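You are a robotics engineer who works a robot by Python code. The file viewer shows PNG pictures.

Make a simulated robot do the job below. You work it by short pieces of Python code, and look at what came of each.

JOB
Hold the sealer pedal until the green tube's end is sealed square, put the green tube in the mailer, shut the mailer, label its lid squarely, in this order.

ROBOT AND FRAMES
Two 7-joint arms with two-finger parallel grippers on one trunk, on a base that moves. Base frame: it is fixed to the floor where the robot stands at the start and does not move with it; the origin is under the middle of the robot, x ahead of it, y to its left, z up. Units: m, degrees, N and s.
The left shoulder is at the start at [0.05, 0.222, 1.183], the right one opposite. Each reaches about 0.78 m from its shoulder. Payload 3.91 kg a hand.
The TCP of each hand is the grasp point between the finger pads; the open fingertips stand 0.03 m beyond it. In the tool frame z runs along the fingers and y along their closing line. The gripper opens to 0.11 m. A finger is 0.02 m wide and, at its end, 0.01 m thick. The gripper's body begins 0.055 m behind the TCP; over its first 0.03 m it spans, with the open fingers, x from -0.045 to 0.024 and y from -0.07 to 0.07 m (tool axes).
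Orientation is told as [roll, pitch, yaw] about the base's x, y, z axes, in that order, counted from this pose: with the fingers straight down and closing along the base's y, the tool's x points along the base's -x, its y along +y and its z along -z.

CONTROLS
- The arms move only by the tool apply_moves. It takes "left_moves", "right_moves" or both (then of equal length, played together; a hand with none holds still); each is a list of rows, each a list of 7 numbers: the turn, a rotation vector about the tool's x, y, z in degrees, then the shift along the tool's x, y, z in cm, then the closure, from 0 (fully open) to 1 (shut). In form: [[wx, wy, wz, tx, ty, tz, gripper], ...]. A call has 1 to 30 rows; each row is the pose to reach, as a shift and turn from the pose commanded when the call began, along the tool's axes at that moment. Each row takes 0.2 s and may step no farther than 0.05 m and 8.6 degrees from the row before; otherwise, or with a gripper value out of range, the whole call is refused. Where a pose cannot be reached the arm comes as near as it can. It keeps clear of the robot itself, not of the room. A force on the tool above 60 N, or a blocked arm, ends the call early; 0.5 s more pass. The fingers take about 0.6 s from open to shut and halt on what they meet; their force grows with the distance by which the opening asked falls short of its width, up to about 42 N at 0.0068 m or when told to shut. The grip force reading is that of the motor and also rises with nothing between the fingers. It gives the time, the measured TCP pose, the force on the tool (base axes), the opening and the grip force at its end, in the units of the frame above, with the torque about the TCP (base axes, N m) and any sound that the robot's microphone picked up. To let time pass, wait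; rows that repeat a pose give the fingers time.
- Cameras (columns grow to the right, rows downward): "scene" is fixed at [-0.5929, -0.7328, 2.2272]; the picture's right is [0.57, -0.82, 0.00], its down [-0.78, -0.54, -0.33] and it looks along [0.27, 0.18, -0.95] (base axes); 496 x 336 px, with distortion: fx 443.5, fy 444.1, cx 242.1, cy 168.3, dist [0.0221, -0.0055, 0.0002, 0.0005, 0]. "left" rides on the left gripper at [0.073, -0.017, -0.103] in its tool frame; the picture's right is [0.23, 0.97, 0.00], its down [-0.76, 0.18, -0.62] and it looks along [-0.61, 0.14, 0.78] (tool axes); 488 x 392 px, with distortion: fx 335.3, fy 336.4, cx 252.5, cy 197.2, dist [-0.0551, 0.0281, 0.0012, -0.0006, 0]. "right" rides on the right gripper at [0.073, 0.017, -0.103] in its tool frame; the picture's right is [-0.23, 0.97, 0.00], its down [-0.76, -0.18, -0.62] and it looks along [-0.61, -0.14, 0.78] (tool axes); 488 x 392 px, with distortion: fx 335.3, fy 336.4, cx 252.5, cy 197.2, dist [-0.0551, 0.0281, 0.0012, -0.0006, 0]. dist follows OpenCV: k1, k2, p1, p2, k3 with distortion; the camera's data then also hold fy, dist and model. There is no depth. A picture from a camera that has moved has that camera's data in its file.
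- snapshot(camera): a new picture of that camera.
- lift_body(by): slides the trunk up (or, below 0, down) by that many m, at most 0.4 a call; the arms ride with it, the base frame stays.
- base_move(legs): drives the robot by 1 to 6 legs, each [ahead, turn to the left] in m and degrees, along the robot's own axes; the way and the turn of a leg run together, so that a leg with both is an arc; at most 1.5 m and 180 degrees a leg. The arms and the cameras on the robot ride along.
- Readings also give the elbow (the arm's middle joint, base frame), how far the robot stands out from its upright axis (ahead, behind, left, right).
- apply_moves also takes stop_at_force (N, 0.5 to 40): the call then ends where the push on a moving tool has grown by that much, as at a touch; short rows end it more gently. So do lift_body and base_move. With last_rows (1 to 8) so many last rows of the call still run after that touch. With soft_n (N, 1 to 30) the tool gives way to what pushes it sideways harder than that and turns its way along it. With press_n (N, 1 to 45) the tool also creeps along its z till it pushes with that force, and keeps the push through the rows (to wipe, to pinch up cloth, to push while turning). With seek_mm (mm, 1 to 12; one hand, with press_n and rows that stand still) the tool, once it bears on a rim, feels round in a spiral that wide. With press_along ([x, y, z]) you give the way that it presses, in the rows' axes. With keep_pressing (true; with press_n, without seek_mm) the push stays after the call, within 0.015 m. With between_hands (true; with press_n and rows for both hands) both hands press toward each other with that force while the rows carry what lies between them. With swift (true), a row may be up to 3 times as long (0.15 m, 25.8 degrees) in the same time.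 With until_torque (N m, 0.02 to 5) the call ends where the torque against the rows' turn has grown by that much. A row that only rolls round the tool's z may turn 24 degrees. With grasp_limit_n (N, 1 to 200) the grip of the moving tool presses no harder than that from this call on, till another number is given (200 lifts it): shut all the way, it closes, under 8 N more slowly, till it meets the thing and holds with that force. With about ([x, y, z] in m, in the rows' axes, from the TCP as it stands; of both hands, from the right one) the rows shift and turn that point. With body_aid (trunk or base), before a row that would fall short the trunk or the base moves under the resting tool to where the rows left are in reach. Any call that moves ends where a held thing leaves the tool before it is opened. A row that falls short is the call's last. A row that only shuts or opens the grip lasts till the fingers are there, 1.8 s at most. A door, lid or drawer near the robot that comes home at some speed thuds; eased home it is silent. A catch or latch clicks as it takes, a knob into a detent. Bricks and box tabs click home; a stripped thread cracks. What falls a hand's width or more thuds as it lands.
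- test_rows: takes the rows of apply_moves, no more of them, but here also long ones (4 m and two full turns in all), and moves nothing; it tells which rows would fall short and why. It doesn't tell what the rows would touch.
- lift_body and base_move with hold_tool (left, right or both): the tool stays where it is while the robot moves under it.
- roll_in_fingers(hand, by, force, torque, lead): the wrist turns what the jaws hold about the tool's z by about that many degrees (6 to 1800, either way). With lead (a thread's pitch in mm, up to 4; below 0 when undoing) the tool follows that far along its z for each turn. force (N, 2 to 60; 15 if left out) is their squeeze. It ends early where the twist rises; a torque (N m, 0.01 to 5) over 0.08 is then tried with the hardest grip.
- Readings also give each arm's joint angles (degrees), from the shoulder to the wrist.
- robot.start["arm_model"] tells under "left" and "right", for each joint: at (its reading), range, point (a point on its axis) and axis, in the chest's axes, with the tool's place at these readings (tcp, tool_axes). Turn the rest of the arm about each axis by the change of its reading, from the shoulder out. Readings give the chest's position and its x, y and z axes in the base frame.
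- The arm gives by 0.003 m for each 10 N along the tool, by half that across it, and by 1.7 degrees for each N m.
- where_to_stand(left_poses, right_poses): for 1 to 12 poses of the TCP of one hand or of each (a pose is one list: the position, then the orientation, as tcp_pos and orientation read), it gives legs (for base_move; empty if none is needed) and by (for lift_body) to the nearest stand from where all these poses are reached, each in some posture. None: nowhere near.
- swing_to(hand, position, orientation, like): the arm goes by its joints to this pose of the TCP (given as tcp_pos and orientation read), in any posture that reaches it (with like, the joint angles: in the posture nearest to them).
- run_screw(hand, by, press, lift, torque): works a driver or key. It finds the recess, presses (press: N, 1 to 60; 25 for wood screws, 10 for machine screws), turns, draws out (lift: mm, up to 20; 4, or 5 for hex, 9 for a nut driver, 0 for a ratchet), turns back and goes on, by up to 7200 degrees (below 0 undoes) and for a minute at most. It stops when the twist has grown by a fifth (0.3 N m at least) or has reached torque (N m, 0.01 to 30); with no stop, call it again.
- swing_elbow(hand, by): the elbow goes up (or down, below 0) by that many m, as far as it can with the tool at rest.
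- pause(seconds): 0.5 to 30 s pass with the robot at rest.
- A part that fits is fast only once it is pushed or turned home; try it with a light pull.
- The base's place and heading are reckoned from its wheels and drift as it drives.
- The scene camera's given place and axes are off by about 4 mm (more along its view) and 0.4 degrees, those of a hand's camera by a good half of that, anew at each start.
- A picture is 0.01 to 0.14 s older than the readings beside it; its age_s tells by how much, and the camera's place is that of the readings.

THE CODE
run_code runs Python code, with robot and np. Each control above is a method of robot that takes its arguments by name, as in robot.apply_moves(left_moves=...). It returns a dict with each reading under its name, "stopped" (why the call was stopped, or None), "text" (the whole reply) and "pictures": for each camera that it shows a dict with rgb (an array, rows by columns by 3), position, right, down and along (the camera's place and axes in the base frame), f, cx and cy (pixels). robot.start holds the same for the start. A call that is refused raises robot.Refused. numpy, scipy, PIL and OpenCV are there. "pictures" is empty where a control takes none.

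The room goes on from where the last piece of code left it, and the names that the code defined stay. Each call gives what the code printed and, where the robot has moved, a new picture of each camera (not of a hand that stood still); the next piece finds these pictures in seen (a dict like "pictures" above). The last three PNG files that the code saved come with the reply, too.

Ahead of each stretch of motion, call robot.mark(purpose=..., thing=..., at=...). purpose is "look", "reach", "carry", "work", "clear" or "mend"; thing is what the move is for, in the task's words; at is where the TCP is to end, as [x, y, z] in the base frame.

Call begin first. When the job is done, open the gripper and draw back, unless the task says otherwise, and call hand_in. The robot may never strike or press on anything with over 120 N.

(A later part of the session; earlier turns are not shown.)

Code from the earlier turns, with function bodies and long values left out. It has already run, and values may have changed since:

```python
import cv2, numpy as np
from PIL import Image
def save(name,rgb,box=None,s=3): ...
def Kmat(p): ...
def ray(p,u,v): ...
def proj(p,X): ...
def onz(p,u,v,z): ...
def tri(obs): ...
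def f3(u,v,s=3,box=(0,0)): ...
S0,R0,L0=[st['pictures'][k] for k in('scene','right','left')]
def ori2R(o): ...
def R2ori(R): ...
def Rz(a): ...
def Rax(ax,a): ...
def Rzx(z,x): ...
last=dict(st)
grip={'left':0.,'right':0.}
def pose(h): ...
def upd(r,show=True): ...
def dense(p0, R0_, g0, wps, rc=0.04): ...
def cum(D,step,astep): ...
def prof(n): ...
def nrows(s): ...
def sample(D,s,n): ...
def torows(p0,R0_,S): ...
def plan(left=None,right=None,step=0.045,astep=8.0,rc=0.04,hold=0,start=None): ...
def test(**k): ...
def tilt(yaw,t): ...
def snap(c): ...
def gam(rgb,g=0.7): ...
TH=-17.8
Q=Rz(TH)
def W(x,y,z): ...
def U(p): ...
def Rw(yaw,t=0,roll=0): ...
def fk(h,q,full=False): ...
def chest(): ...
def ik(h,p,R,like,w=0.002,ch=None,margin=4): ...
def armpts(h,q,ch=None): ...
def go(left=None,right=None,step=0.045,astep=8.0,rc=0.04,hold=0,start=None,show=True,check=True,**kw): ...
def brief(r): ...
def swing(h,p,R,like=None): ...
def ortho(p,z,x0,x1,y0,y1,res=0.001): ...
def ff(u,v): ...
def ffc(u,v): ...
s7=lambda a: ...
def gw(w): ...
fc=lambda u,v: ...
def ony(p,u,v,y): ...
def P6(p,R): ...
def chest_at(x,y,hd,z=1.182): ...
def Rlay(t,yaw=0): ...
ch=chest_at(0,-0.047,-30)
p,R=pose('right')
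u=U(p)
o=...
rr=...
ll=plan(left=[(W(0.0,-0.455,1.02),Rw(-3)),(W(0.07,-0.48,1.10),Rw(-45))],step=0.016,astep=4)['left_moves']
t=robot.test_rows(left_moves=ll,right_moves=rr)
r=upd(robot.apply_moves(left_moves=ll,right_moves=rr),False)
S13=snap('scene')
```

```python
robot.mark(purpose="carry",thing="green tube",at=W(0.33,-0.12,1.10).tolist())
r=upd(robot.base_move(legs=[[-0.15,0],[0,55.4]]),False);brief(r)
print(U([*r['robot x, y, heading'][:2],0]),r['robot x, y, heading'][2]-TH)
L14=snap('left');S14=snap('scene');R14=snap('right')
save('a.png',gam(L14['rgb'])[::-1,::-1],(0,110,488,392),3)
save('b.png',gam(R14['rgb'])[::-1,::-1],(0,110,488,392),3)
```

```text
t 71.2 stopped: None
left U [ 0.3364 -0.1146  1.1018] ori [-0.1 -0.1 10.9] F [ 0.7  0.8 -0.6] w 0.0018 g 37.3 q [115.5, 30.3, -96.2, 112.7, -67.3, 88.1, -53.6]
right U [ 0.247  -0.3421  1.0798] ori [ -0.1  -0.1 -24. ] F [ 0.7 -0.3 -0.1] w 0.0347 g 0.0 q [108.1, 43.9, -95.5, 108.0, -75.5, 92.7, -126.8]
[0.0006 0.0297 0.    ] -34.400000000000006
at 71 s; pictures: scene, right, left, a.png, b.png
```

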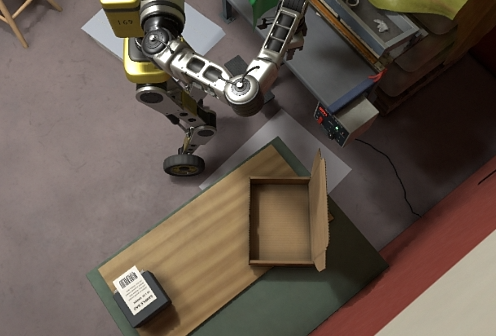

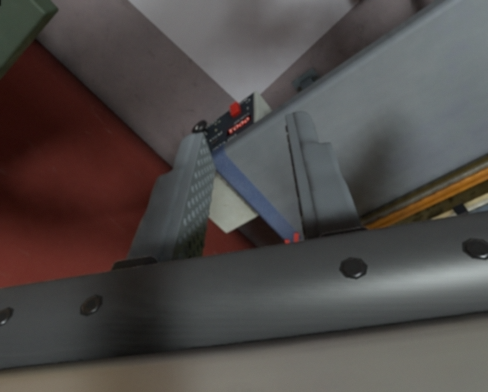

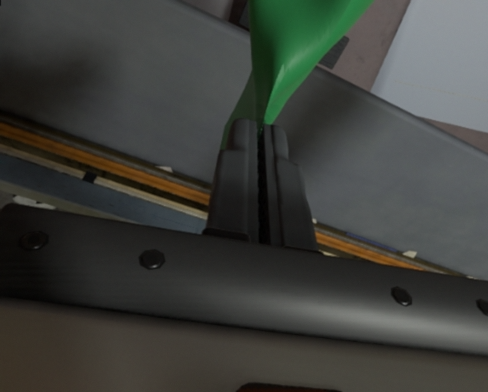

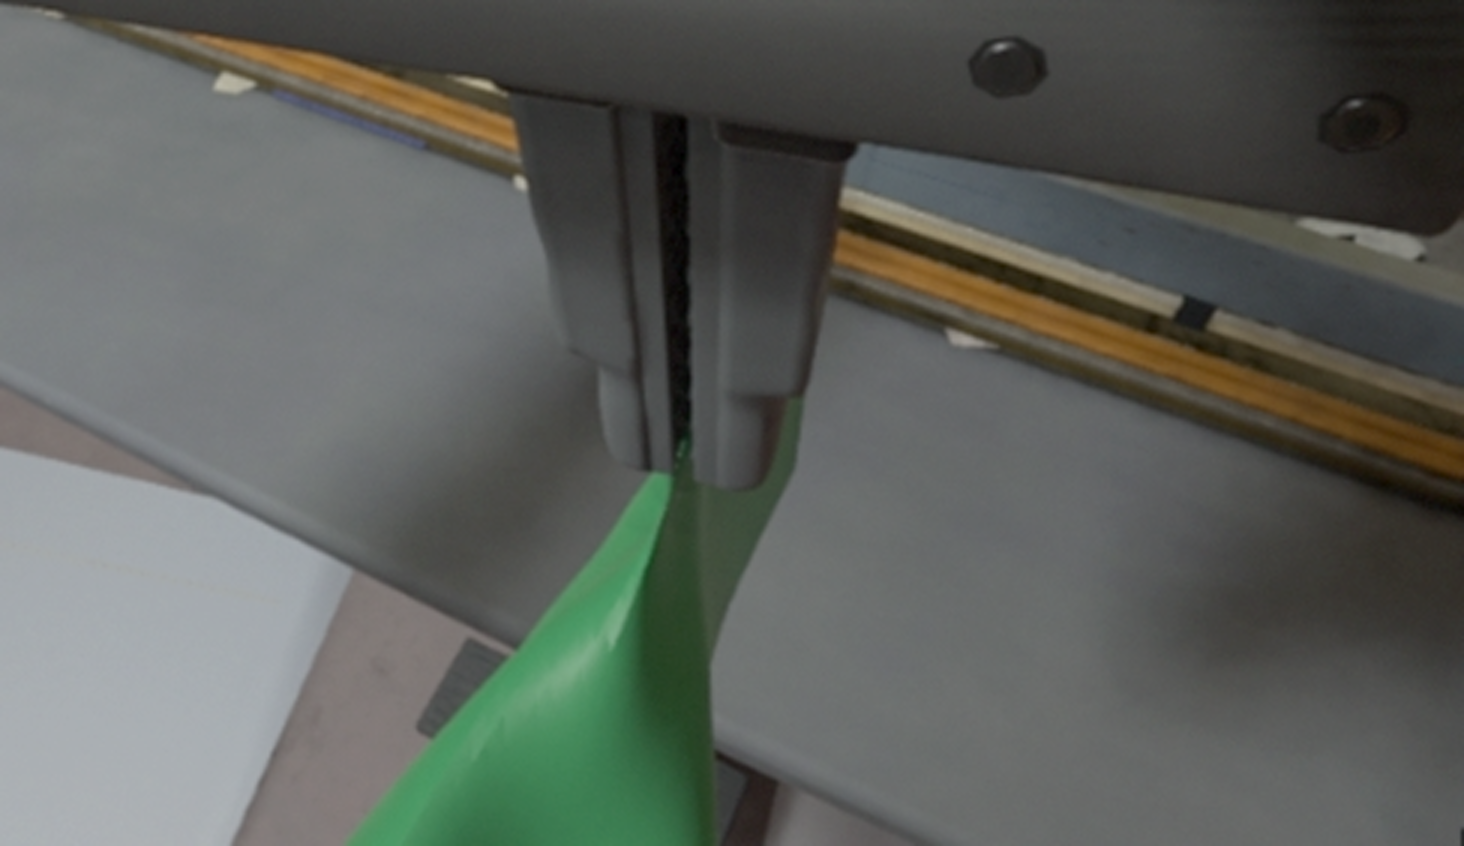

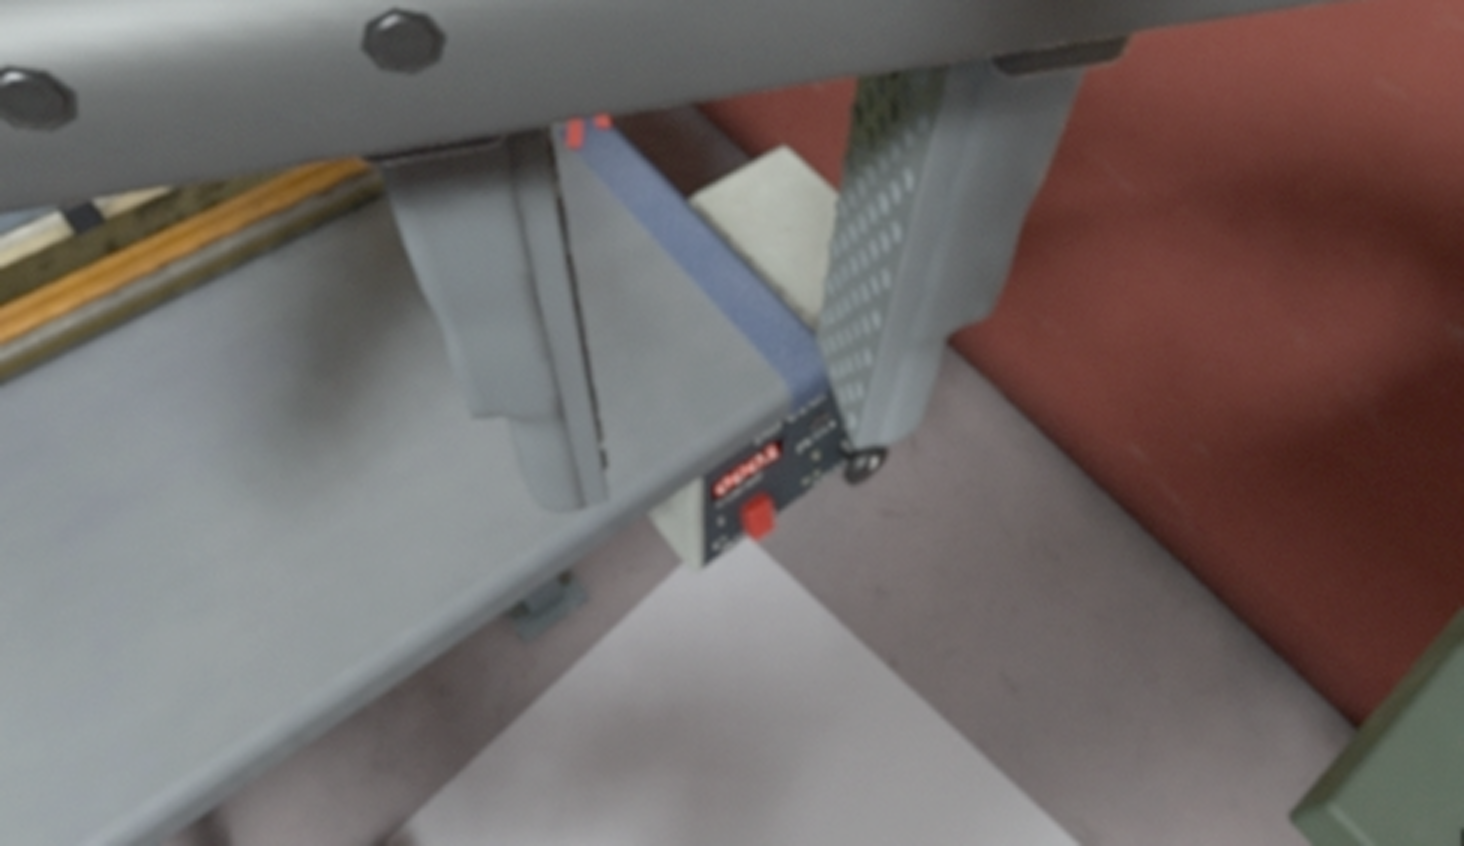

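```python
def campose(h,p,R):
    sg=1 if h=='right' else -1
    pos=np.array(p)+R@np.array([0.073,0.017*sg,-0.103])
    ri=R@np.array([-0.2267*sg,0.974,0]);dn=R@np.array([-0.7615,-0.1766*sg,-0.6236]);al=R@np.array([-0.6072,-0.1421*sg,0.7817])
    return dict(position=pos,right=ri,down=dn,along=al,f=335.3,fy=336.4,cx=252.5,cy=197.2,dist=np.array([-0.0551,0.0281,0.0012,-0.0006,0]))
c,Rc=chest();chl=(c-[0,0,0.42],Rc)
qr=last['right_joint angles']
pts=[W(0.63,-0.23,0.78),W(0.63,-0.07,0.78),W(0.42,-0.23,0.76),W(0.42,-0.07,0.76)]
for p_,y_,t_,ro in[((0.36,-0.35,0.88),35,15,0),((0.38,-0.36,0.87),45,15,0),((0.38,-0.36,0.87),55,15,0),((0.36,-0.33,0.88),40,25,0),((0.40,-0.36,0.86),60,20,0)]:
    R=Rw(y_,t_,ro);q,e,ea=ik('right',W(*p_),R,qr);q2,e2,ea2=ik('right',W(*p_),R,q,ch=chl)
    print(p_,y_,t_,q.round(0),round(e,2),round(ea,1),'| low',q2.round(0),round(e2,2),round(ea2,1),armpts('right',q2,chl)[0].round(2),proj(campose('right',W(*p_),R),pts).round(0).tolist())
ql=last['left_joint angles']
for tip,t in(((0.43,-0.15,0.93),25),((0.52,-0.15,0.86),45),((0.60,-0.15,0.80),50)):
    R=Rlay(t);p=W(*tip)-0.03*R[:,2];ql,e,ea=ik('left',p,R,[104,20,-121,111,-115,82,-136]);print(ql.round(0),e,ea)
```

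```text
(0.36, -0.35, 0.88) 35 15 [ 109.   19. -143.   97.  -90.   27. -168.] 1.76 11.7 | low [ 106.   24.  -56.   80.  -84.  111. -168.] 5.06 20.1 [ 0.07 -0.42  0.85] [[254.0, 269.0], [357.0, 281.0], [348.0, 144.0], [476.0, 182.0]]
(0.38, -0.36, 0.87) 45 15 [ 106.   18. -143.   95. -100.   24. -168.] 2.63 17.8 | low [ 102.   23.  -53.   82.  -87.  111. -168.] 7.21 28.6 [ 0.08 -0.42  0.83] [[228.0, 273.0], [326.0, 293.0], [350.0, 154.0], [455.0, 206.0]]
(0.38, -0.36, 0.87) 55 15 [ 106.   19. -143.   97. -110.   23. -168.] 3.2 22.0 | low [ 101.   23.  -51.   85.  -85.  111. -168.] 8.77 35.1 [ 0.08 -0.42  0.83] [[187.0, 272.0], [280.0, 299.0], [325.0, 166.0], [410.0, 226.0]]
(0.36, -0.33, 0.88) 40 25 [ 108.   23. -143.  100.  -98.   16. -168.] 1.63 11.0 | low [  99.   22.  -44.   85.  -87.  111. -168.] 4.88 19.5 [ 0.09 -0.42  0.82] [[214.0, 228.0], [314.0, 238.0], [311.0, 109.0], [432.0, 150.0]]
(0.4, -0.36, 0.86) 60 20 [ 102.   19. -143.   93. -116.   15. -168.] 3.48 24.8 | low [  96.   20.  -45.   85.  -88.  111. -168.] 9.76 39.0 [ 0.1  -0.42  0.8 ] [[175.0, 254.0], [266.0, 280.0], [331.0, 152.0], [403.0, 213.0]]
[ 104.   20. -115.  108. -105.   80. -145.] 0.0001308470089839442 0.0007729278393267364
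[  96.   14. -130.   97. -129.   78. -136.] 0.0002446458840819959 0.00046713913647788296
[  86.   12. -135.   76. -137.   67. -139.] 0.0006783966220877037 0.0006035058562005697
at 71 s; pictures: none, as the robot has not moved
```

```python
for p_,y_,t_,ro in[((0.35,-0.33,0.90),5,20,20),((0.35,-0.33,0.90),10,22,25),((0.36,-0.32,0.88),5,22,30),((0.34,-0.32,0.90),0,25,30),((0.36,-0.17,0.89),5,15,0),((0.36,-0.17,0.88),-5,15,15),((0.38,-0.20,0.87),-5,15,20)]:
    R=Rw(y_,t_,ro);q,e,ea=ik('right',W(*p_),R,qr);q2,e2,ea2=ik('right',W(*p_),R,q,ch=chl)
    print(p_,y_,t_,ro,q.round(0),round(e,2),round(ea,1),'| low',q2.round(0),round(e2,2),round(ea2,1),armpts('right',q2,chl)[0].round(2),proj(campose('right',W(*p_),R),pts).round(0).tolist())
```

```text
(0.35, -0.33, 0.9) 5 20 20 [  76.   39.  -91.   93.  -90.   57. -168.] 0.91 5.5 | low [ 110.   21.  -56.   59.  -74.  111. -168.] 0.33 1.2 [ 0.08 -0.41  0.87] [[291.0, 220.0], [391.0, 181.0], [298.0, 72.0], [447.0, 32.0]]
(0.35, -0.33, 0.9) 10 22 25 [  76.   40.  -91.   95.  -90.   56. -168.] 2.02 12.3 | low [ 105.   21.  -49.   62.  -73.  111. -168.] 1.16 4.4 [ 0.08 -0.41  0.85] [[256.0, 226.0], [349.0, 187.0], [271.0, 80.0], [403.0, 50.0]]
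(0.36, -0.32, 0.88) 5 22 30 [  70.   38.  -86.   92.  -90.   55. -168.] 1.99 12.1 | low [ 101.   19.  -46.   60.  -75.  111. -168.] 0.24 0.9 [ 0.1  -0.41  0.83] [[260.0, 230.0], [353.0, 180.0], [264.0, 79.0], [401.0, 32.0]]
(0.34, -0.32, 0.9) 0 25 30 [  67.   43.  -82.   97.  -90.   54. -168.] 1.26 7.7 | low [ 110.   28.  -63.   66.  -60.  100. -166.] 0.0 0.0 [ 0.05 -0.43  0.86] [[261.0, 204.0], [351.0, 154.0], [253.0, 66.0], [390.0, 10.0]]
(0.36, -0.17, 0.89) 5 15 0 [  85.   12. -105.   99. -110.   65. -127.] 0.0 0.0 | low [ 123.    5.  -72.   69.  -72.  106. -146.] 0.0 0.0 [ 0.11 -0.33  0.93] [[228.0, 256.0], [359.0, 241.0], [176.0, 111.0], [386.0, 80.0]]
(0.36, -0.17, 0.88) -5 15 15 [  80.   19. -102.   99. -105.   56. -128.] 0.0 0.0 | low [ 119.   10.  -71.   74.  -66.   98. -137.] 0.0 0.0 [ 0.11 -0.36  0.91] [[234.0, 276.0], [357.0, 225.0], [148.0, 147.0], [346.0, 65.0]]
(0.38, -0.2, 0.87) -5 15 20 [  78.   21. -100.   90.  -95.   52. -143.] 0.0 0.0 | low [ 117.   13.  -74.   69.  -63.   95. -145.] 0.0 0.0 [ 0.1  -0.37  0.9 ] [[245.0, 272.0], [369.0, 211.0], [162.0, 126.0], [370.0, 33.0]]
at 71 s; pictures: none, as the robot has not moved
```

```python
def tipp(tip,R): return W(*tip)-0.03*R[:,2]
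Yt=-0.14
R1=Rlay(30)
kw=dict(left=[(W(0.39,-0.13,1.07),Rw(-50)),(tipp((0.44,Yt,0.93),R1),R1)],right=[(W(0.31,-0.345,0.93),Rw(-6,28,18),gw(0.11))])
robot.mark(purpose="carry",thing="green tube",at=tipp((0.60,Yt,0.80),Rlay(50)).tolist())
r=go(**kw,astep=7,step=0.03)
L15=snap('left');S15=snap('scene');R15=snap('right')
save('a.png',gam(L15['rgb'])[::-1,::-1],(0,110,488,392),3)
save('b.png',gam(R15['rgb'])[::-1,::-1],(0,110,488,392),3)
```

```text
t 75.4 stopped: None
left U [ 0.4243 -0.1389  0.9559] ori [ 30.    0.1 -89.5] F [-0.7 -0.4  0.4] w 0.0018 g 36.9 q [101.0, 22.0, -113.5, 111.0, -112.2, 85.7, -142.9]
right U [ 0.3097 -0.3463  0.928 ] ori [ 17.7 -27.8  -5.8] F [-0.3 -0.3 -0.4] w 0.1087 g 0.0 q [82.6, 52.2, -98.1, 107.0, -93.1, 45.7, -159.8]
at 75 s; pictures: scene, right, left, a.png, b.png
```

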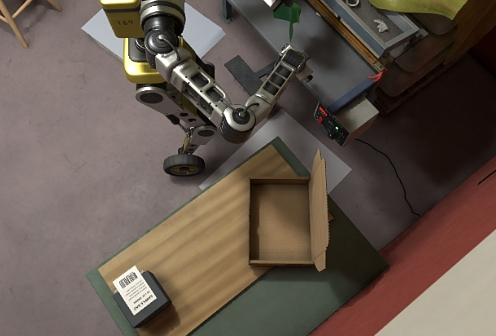

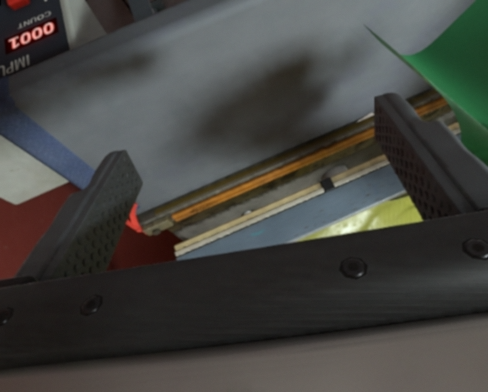

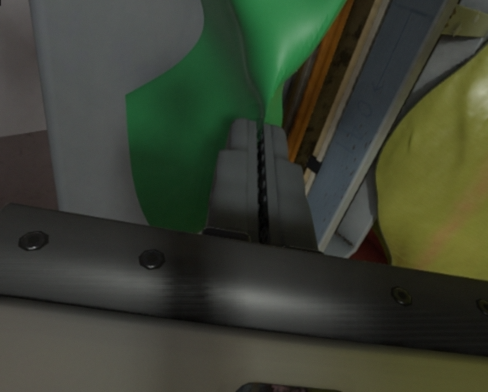

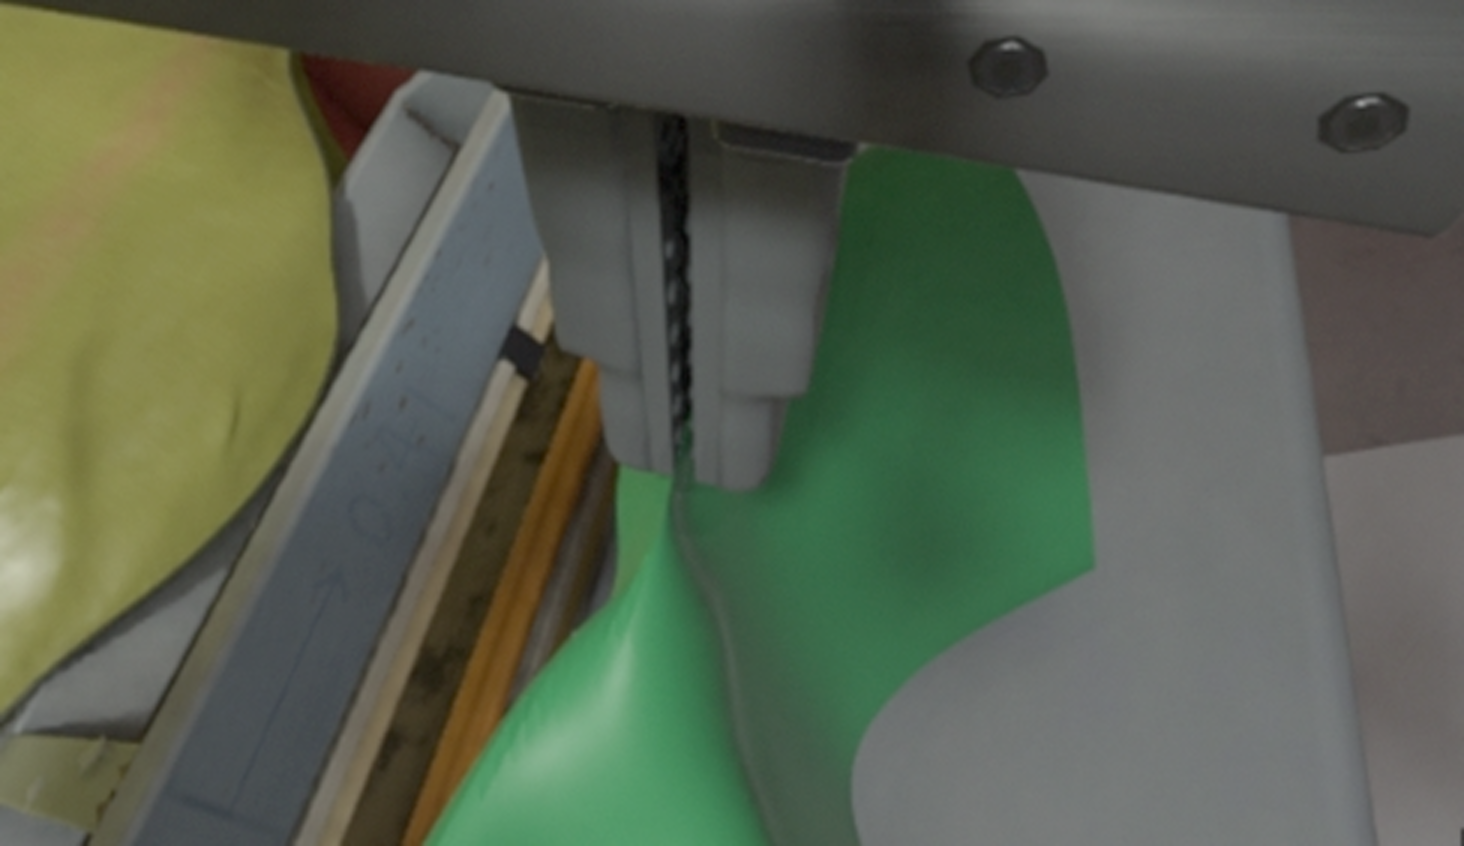

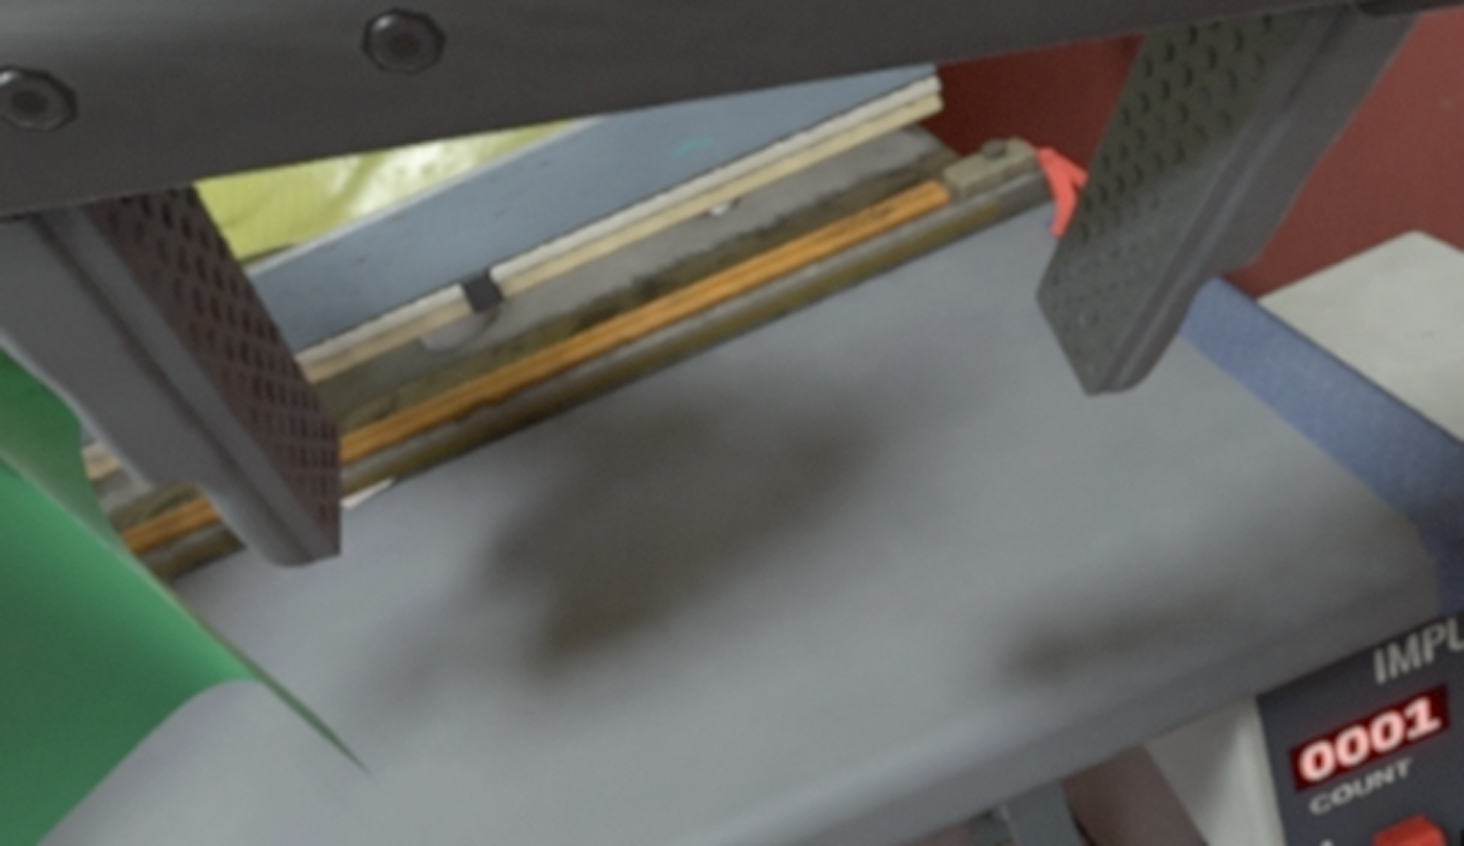

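```python
def xzline(p,u,v):
    o,d=ray(p,u,v);o=U(o);d=U(d);return o[[0,2]],d[[0,2]]/np.linalg.norm(d[[0,2]])
def xz(obs):
    A=np.zeros((2,2));b=np.zeros(2);RR=[]
    for p,u,v in obs:
        o,d=xzline(p,u,v);M=np.eye(2)-np.outer(d,d);A+=M;b+=M@o;RR.append((o,M))
    X=np.linalg.solve(A,b);return X,[round(float(np.linalg.norm(M@(X-o))),4) for o,M in RR]
E={'apron/face':[(R15,*fc(700,353)),(L14,*fc(1100,387)),(L15,*fc(588,615))],
'face top':[(R15,*fc(700,332)),(L14,*fc(1100,367)),(L15,*fc(557,640))],
'orange front':[(R15,*fc(700,313)),(L14,*fc(1100,352)),(L15,*fc(458,800))],
'orange back':[(R15,*fc(700,283)),(L14,*fc(1100,318)),(L15,*fc(419,800))],
'jaw bottom':[(R15,*fc(700,210)),(L14,*fc(1100,288)),(L15,*fc(363,800))],
'cream top':[(R15,*fc(700,179)),(L14,*fc(1100,262)),(L15,*fc(313,800))],
'blue top':[(R15,*fc(450,182)),(L14,*fc(1300,262)),(L15,*fc(160,800))],
'apron front':[(R15,*fc(1000,755)),(L14,*fc(400,590)),(L15,*fc(1340,560))]}
for n,ob in E.items(): print(n,*xz(ob))
print('black mark',U(tri([(R15,*fc(483,293)),(L14,*fc(1195,313)),(L15,*fc(523,352))])[0]),tri([(R15,*fc(483,293)),(L14,*fc(1195,313)),(L15,*fc(523,352))])[1])
for p_ in(R15,L14,L15):print(U(p_['position']))
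save('a.png',gam(S15['rgb']),(240,0,380,100),9)
```

```text
apron/face [0.5966 0.7575] [0.0001, 0.0005, 0.0006]
face top [0.6029 0.7638] [0.0001, 0.0004, 0.0005]
orange front [0.6121 0.7692] [0.0009, 0.0028, 0.0037]
orange back [0.6254 0.7763] [0.0003, 0.0008, 0.0011]
jaw bottom [0.6069 0.8174] [0.0002, 0.0006, 0.0008]
cream top [0.6132 0.8285] [0.0001, 0.0003, 0.0005]
blue top [0.606  0.8755] [0.0003, 0.0005, 0.0008]
apron front [0.3614 0.7483] [0.0005, 0.0014, 0.001]
black mark [ 0.609  -0.2455  0.8218] [0.0007, 0.0011, 0.0007]
[ 0.194  -0.3488  0.9846]
[ 0.2657 -0.1453  1.2047]
[ 0.357  -0.0662  1.0367]
at 75 s; pictures: a.png
```

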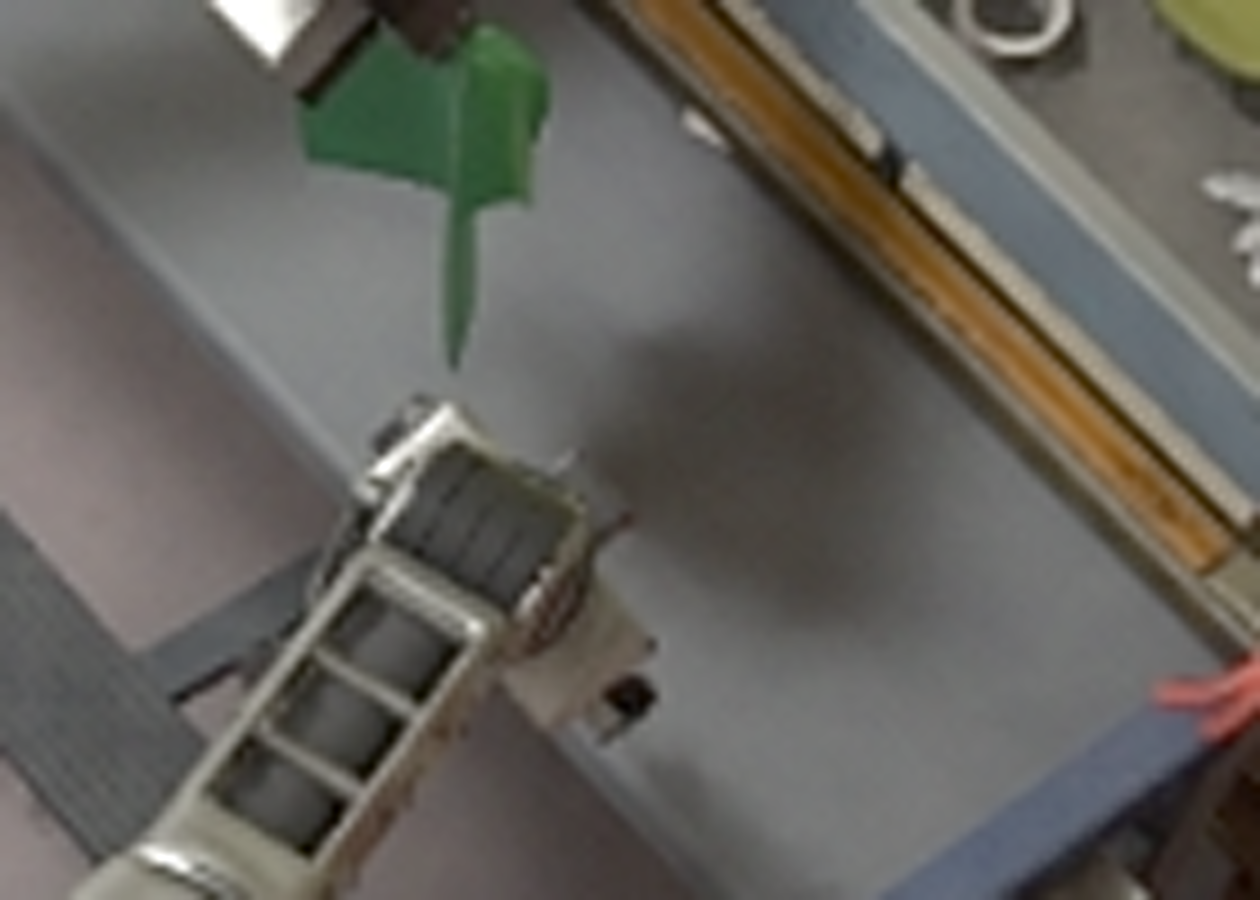

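```python
s9=lambda u,v:f3(u,v,9,(240,0))
for n,ob in [('long -y',[(S15,*s9(455,372)),(R15,*fc(372,775))]),('long +y',[(S15,*s9(305,157)),(L15,*fc(1095,570))]),('short -y',[(S15,*s9(530,205)),(R15,*fc(135,555))])]:
    X,e=tri(ob);print(n,U(X),e)
p,R=pose('left');print('tip',U(p+0.03*R[:,2]))
save('a.png',gam(R15['rgb'])[::-1,::-1],(0,190,170,392),6)
```

```text
long -y [ 0.4381 -0.1762  0.7514] [0.0017, 0.0017]
long +y [ 0.3852 -0.1287  0.8931] [0.0056, 0.0056]
short -y [ 0.4513 -0.1708  0.8553] [0.0123, 0.0123]
tip [ 0.4393 -0.1388  0.9299]
at 75 s; pictures: a.png
```

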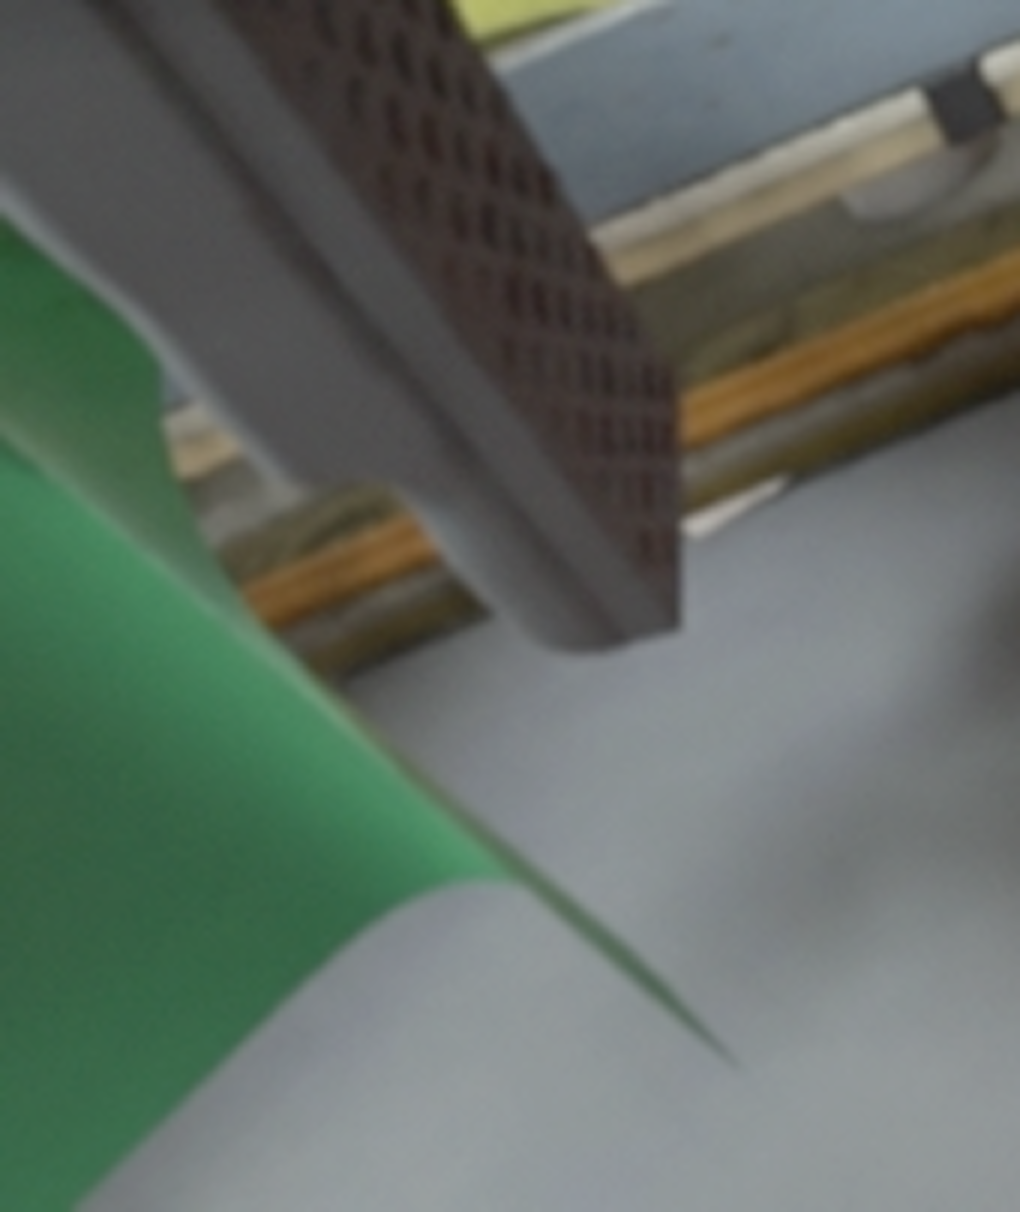

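```python
R2_=Rlay(50)
r=go(left=[(tipp((0.495,Yt,0.895),Rlay(40)),Rlay(40)),(tipp((0.54,Yt,0.815),R2_),R2_)],astep=4,step=0.02)
L16=snap('left');S16=snap('scene');R16=snap('right')
save('a.png',gam(L16['rgb'])[::-1,::-1],(0,110,488,392),3)
save('b.png',gam(R16['rgb'])[::-1,::-1],(0,110,488,392),3)
save('c.png',gam(S16['rgb']),(240,0,380,100),9)
```

```text
t 79.8 stopped: None
left U [ 0.5189 -0.1418  0.8352] ori [ 49.8   0.1 -90.4] F [-0.  -0.6  0. ] w 0.0018 g 37.4 q [86.4, 14.5, -130.1, 90.1, -140.6, 78.5, -135.4]
right U [ 0.3095 -0.346   0.9285] ori [ 17.7 -27.8  -5.8] F [ 0.3 -0.1  0.6] w 0.1087 g 0.0 q [82.6, 52.3, -98.1, 107.1, -93.2, 45.7, -159.7]
at 80 s; pictures: scene, left, a.png, b.png, c.png
```

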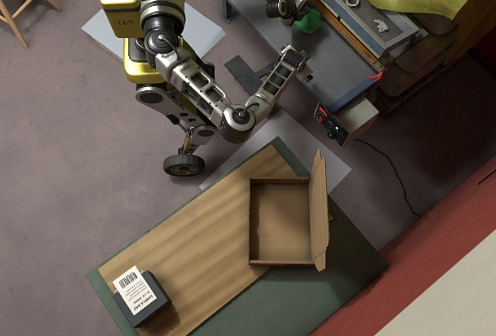

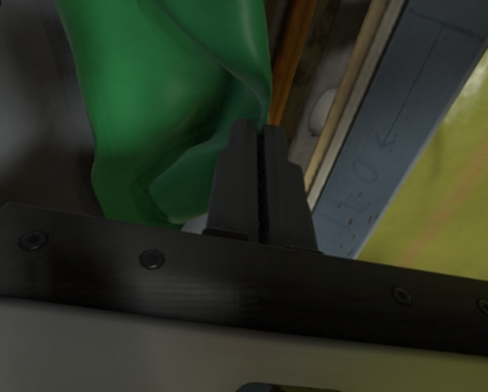

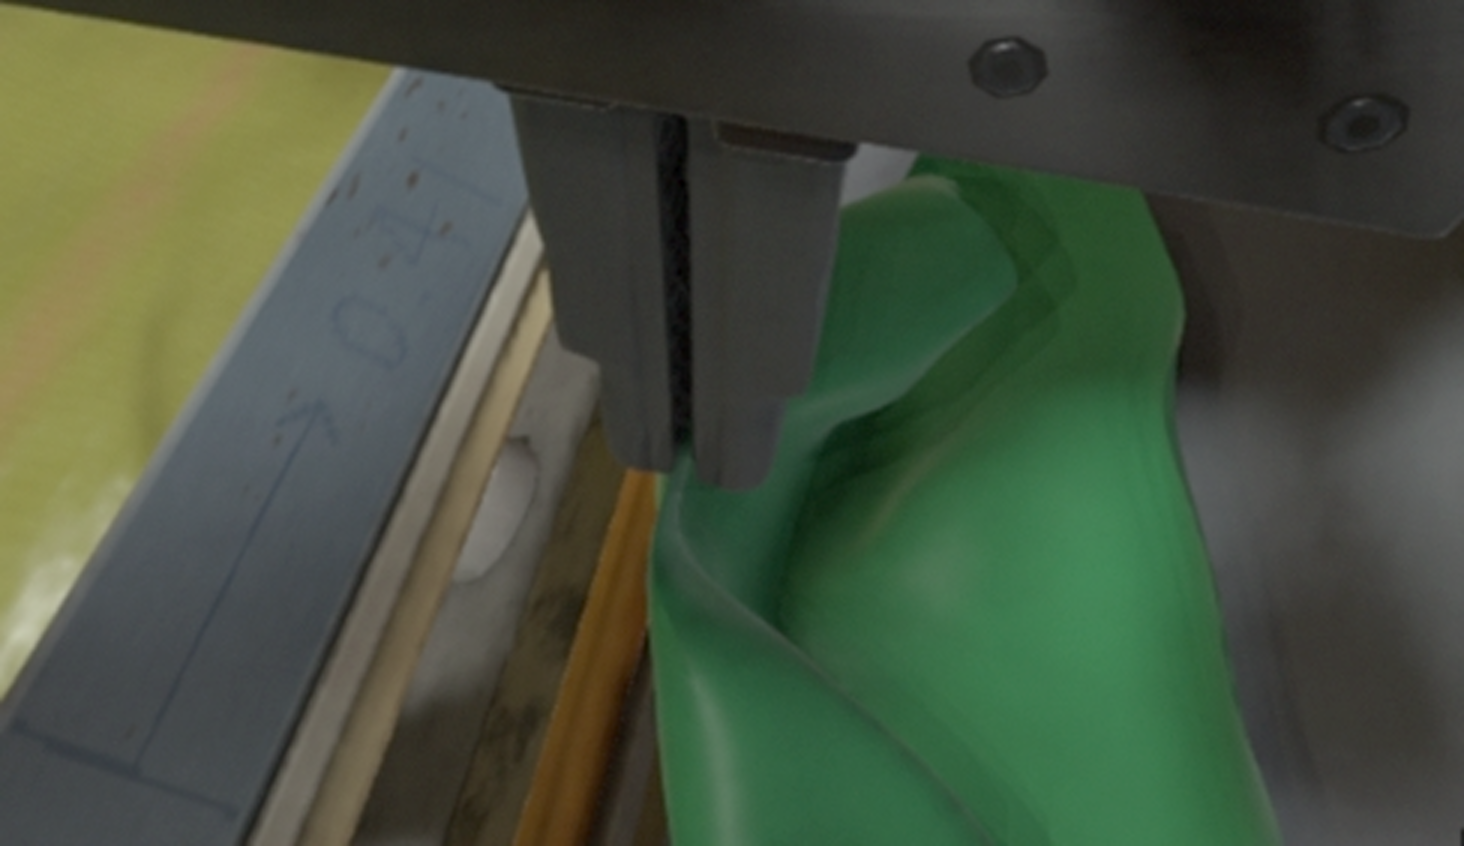

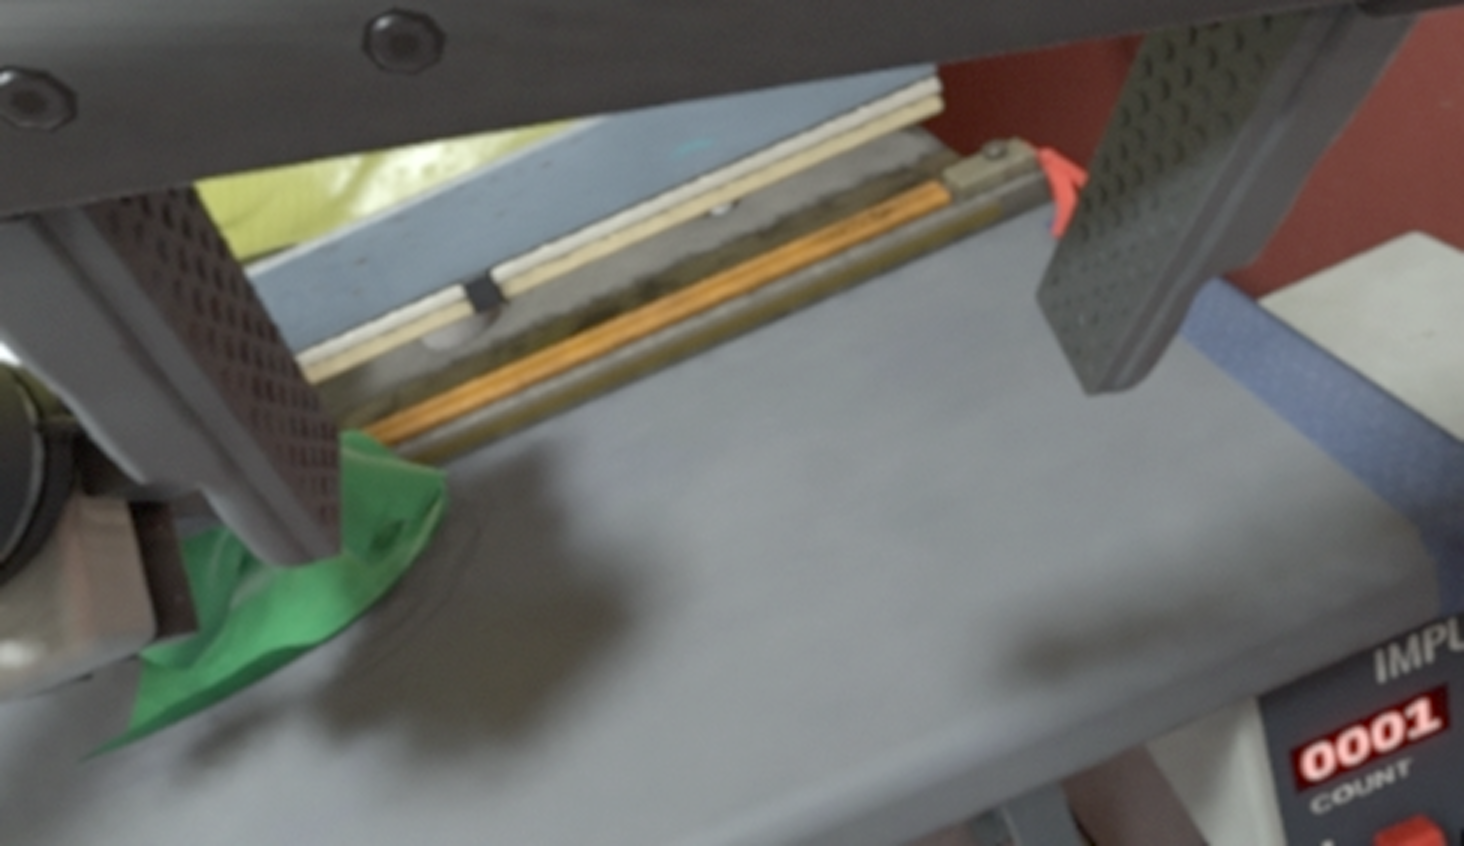

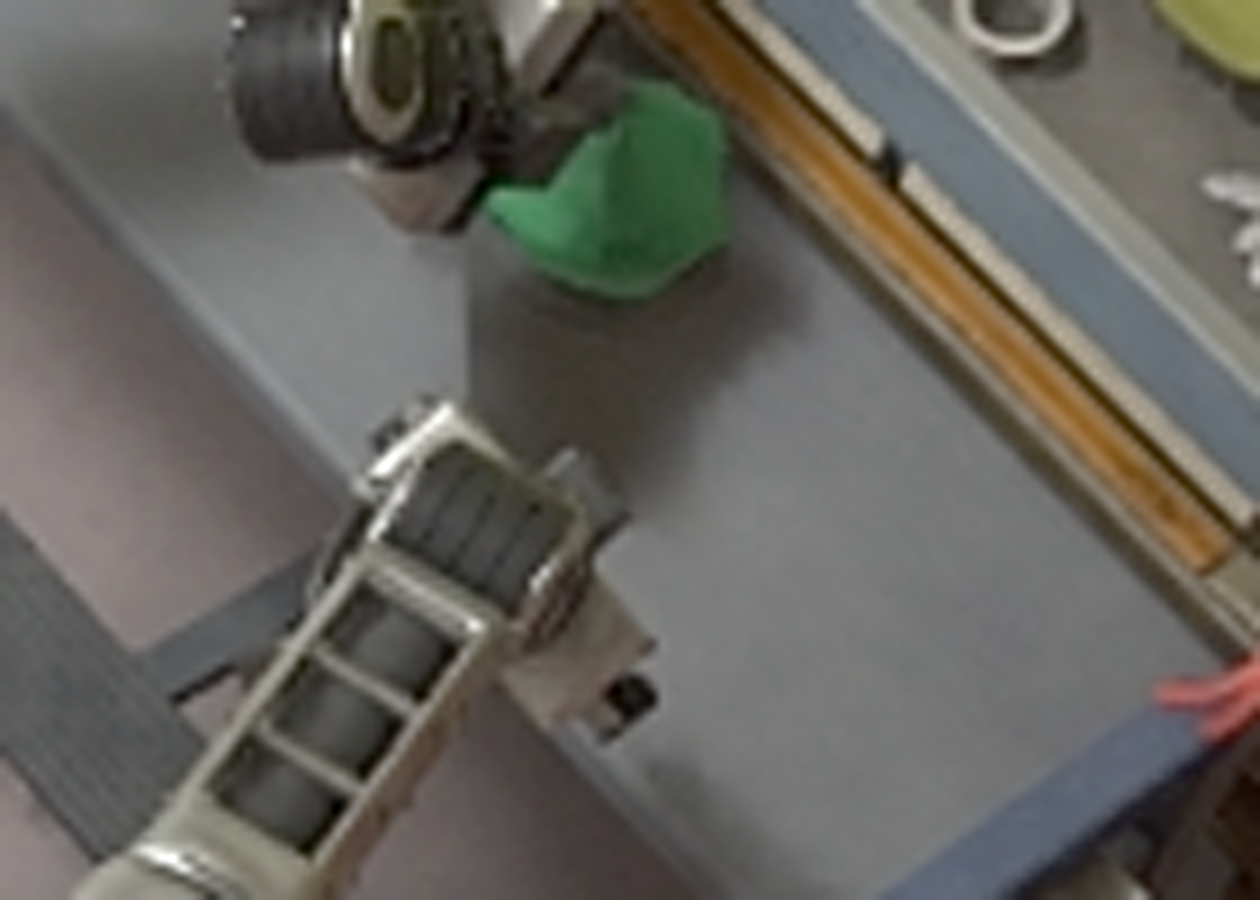

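```python
def triU(ob): X,e=tri(ob);return U(X),max(e)
for a in[(82,760),(135,730),(300,650),(445,480),(345,430)]:
    print(a,U(onz(R16,*fc(*a),0.757)),[(b,*triU([(R16,*fc(*a)),(S16,*s9(*b))])) for b in[(487,205),(640,297),(728,235),(725,130),(650,80)] if triU([(R16,*fc(*a)),(S16,*s9(*b))])[1]<0.006])
for a in[(1275,840),(1180,480),(1185,310),(1140,190),(670,840),(650,560)]:
    print('L',a,U(onz(L16,*fc(*a),0.757)),U(onz(L16,*fc(*a),0.79)))
save('a.png',gam(R16['rgb'],0.8)[::-1,::-1],(0,230,170,392),7)
Image.fromarray(np.hstack([gam(ortho(x,0.76,0.36,0.68,-0.3,0.05,0.0006)) for x in(L16,R16,S16)])).save('b.png')
```

```text
(82, 760) [ 0.4991 -0.0477  0.757 ] []
(135, 730) [ 0.5034 -0.0688  0.757 ] []
(300, 650) [ 0.5093 -0.1387  0.757 ] []
(445, 480) [ 0.5847 -0.1947  0.757 ] [((640, 297), array([ 0.4887, -0.2281,  0.814 ]), 0.0044), ((728, 235), array([ 0.5666, -0.2015,  0.7676]), 0.0004)]
(345, 430) [ 0.6751 -0.1276  0.757 ] [((725, 130), array([ 0.5782, -0.1742,  0.8027]), 0.002)]
L (1275, 840) [ 0.4907 -0.1003  0.757 ] [ 0.4753 -0.0921  0.79  ]
L (1180, 480) [ 0.4993 -0.1491  0.757 ] [ 0.4817 -0.1287  0.79  ]
L (1185, 310) [ 0.4963 -0.1801  0.757 ] [ 0.4795 -0.1519  0.79  ]
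L (1140, 190) [ 0.503  -0.2116  0.757 ] [ 0.4846 -0.1756  0.79  ]
L (670, 840) [ 0.6055 -0.0967  0.757 ] [ 0.5613 -0.0895  0.79  ]
L (650, 560) [ 0.6388 -0.1597  0.757 ] [ 0.5862 -0.1367  0.79  ]
at 80 s; pictures: a.png, b.png
```

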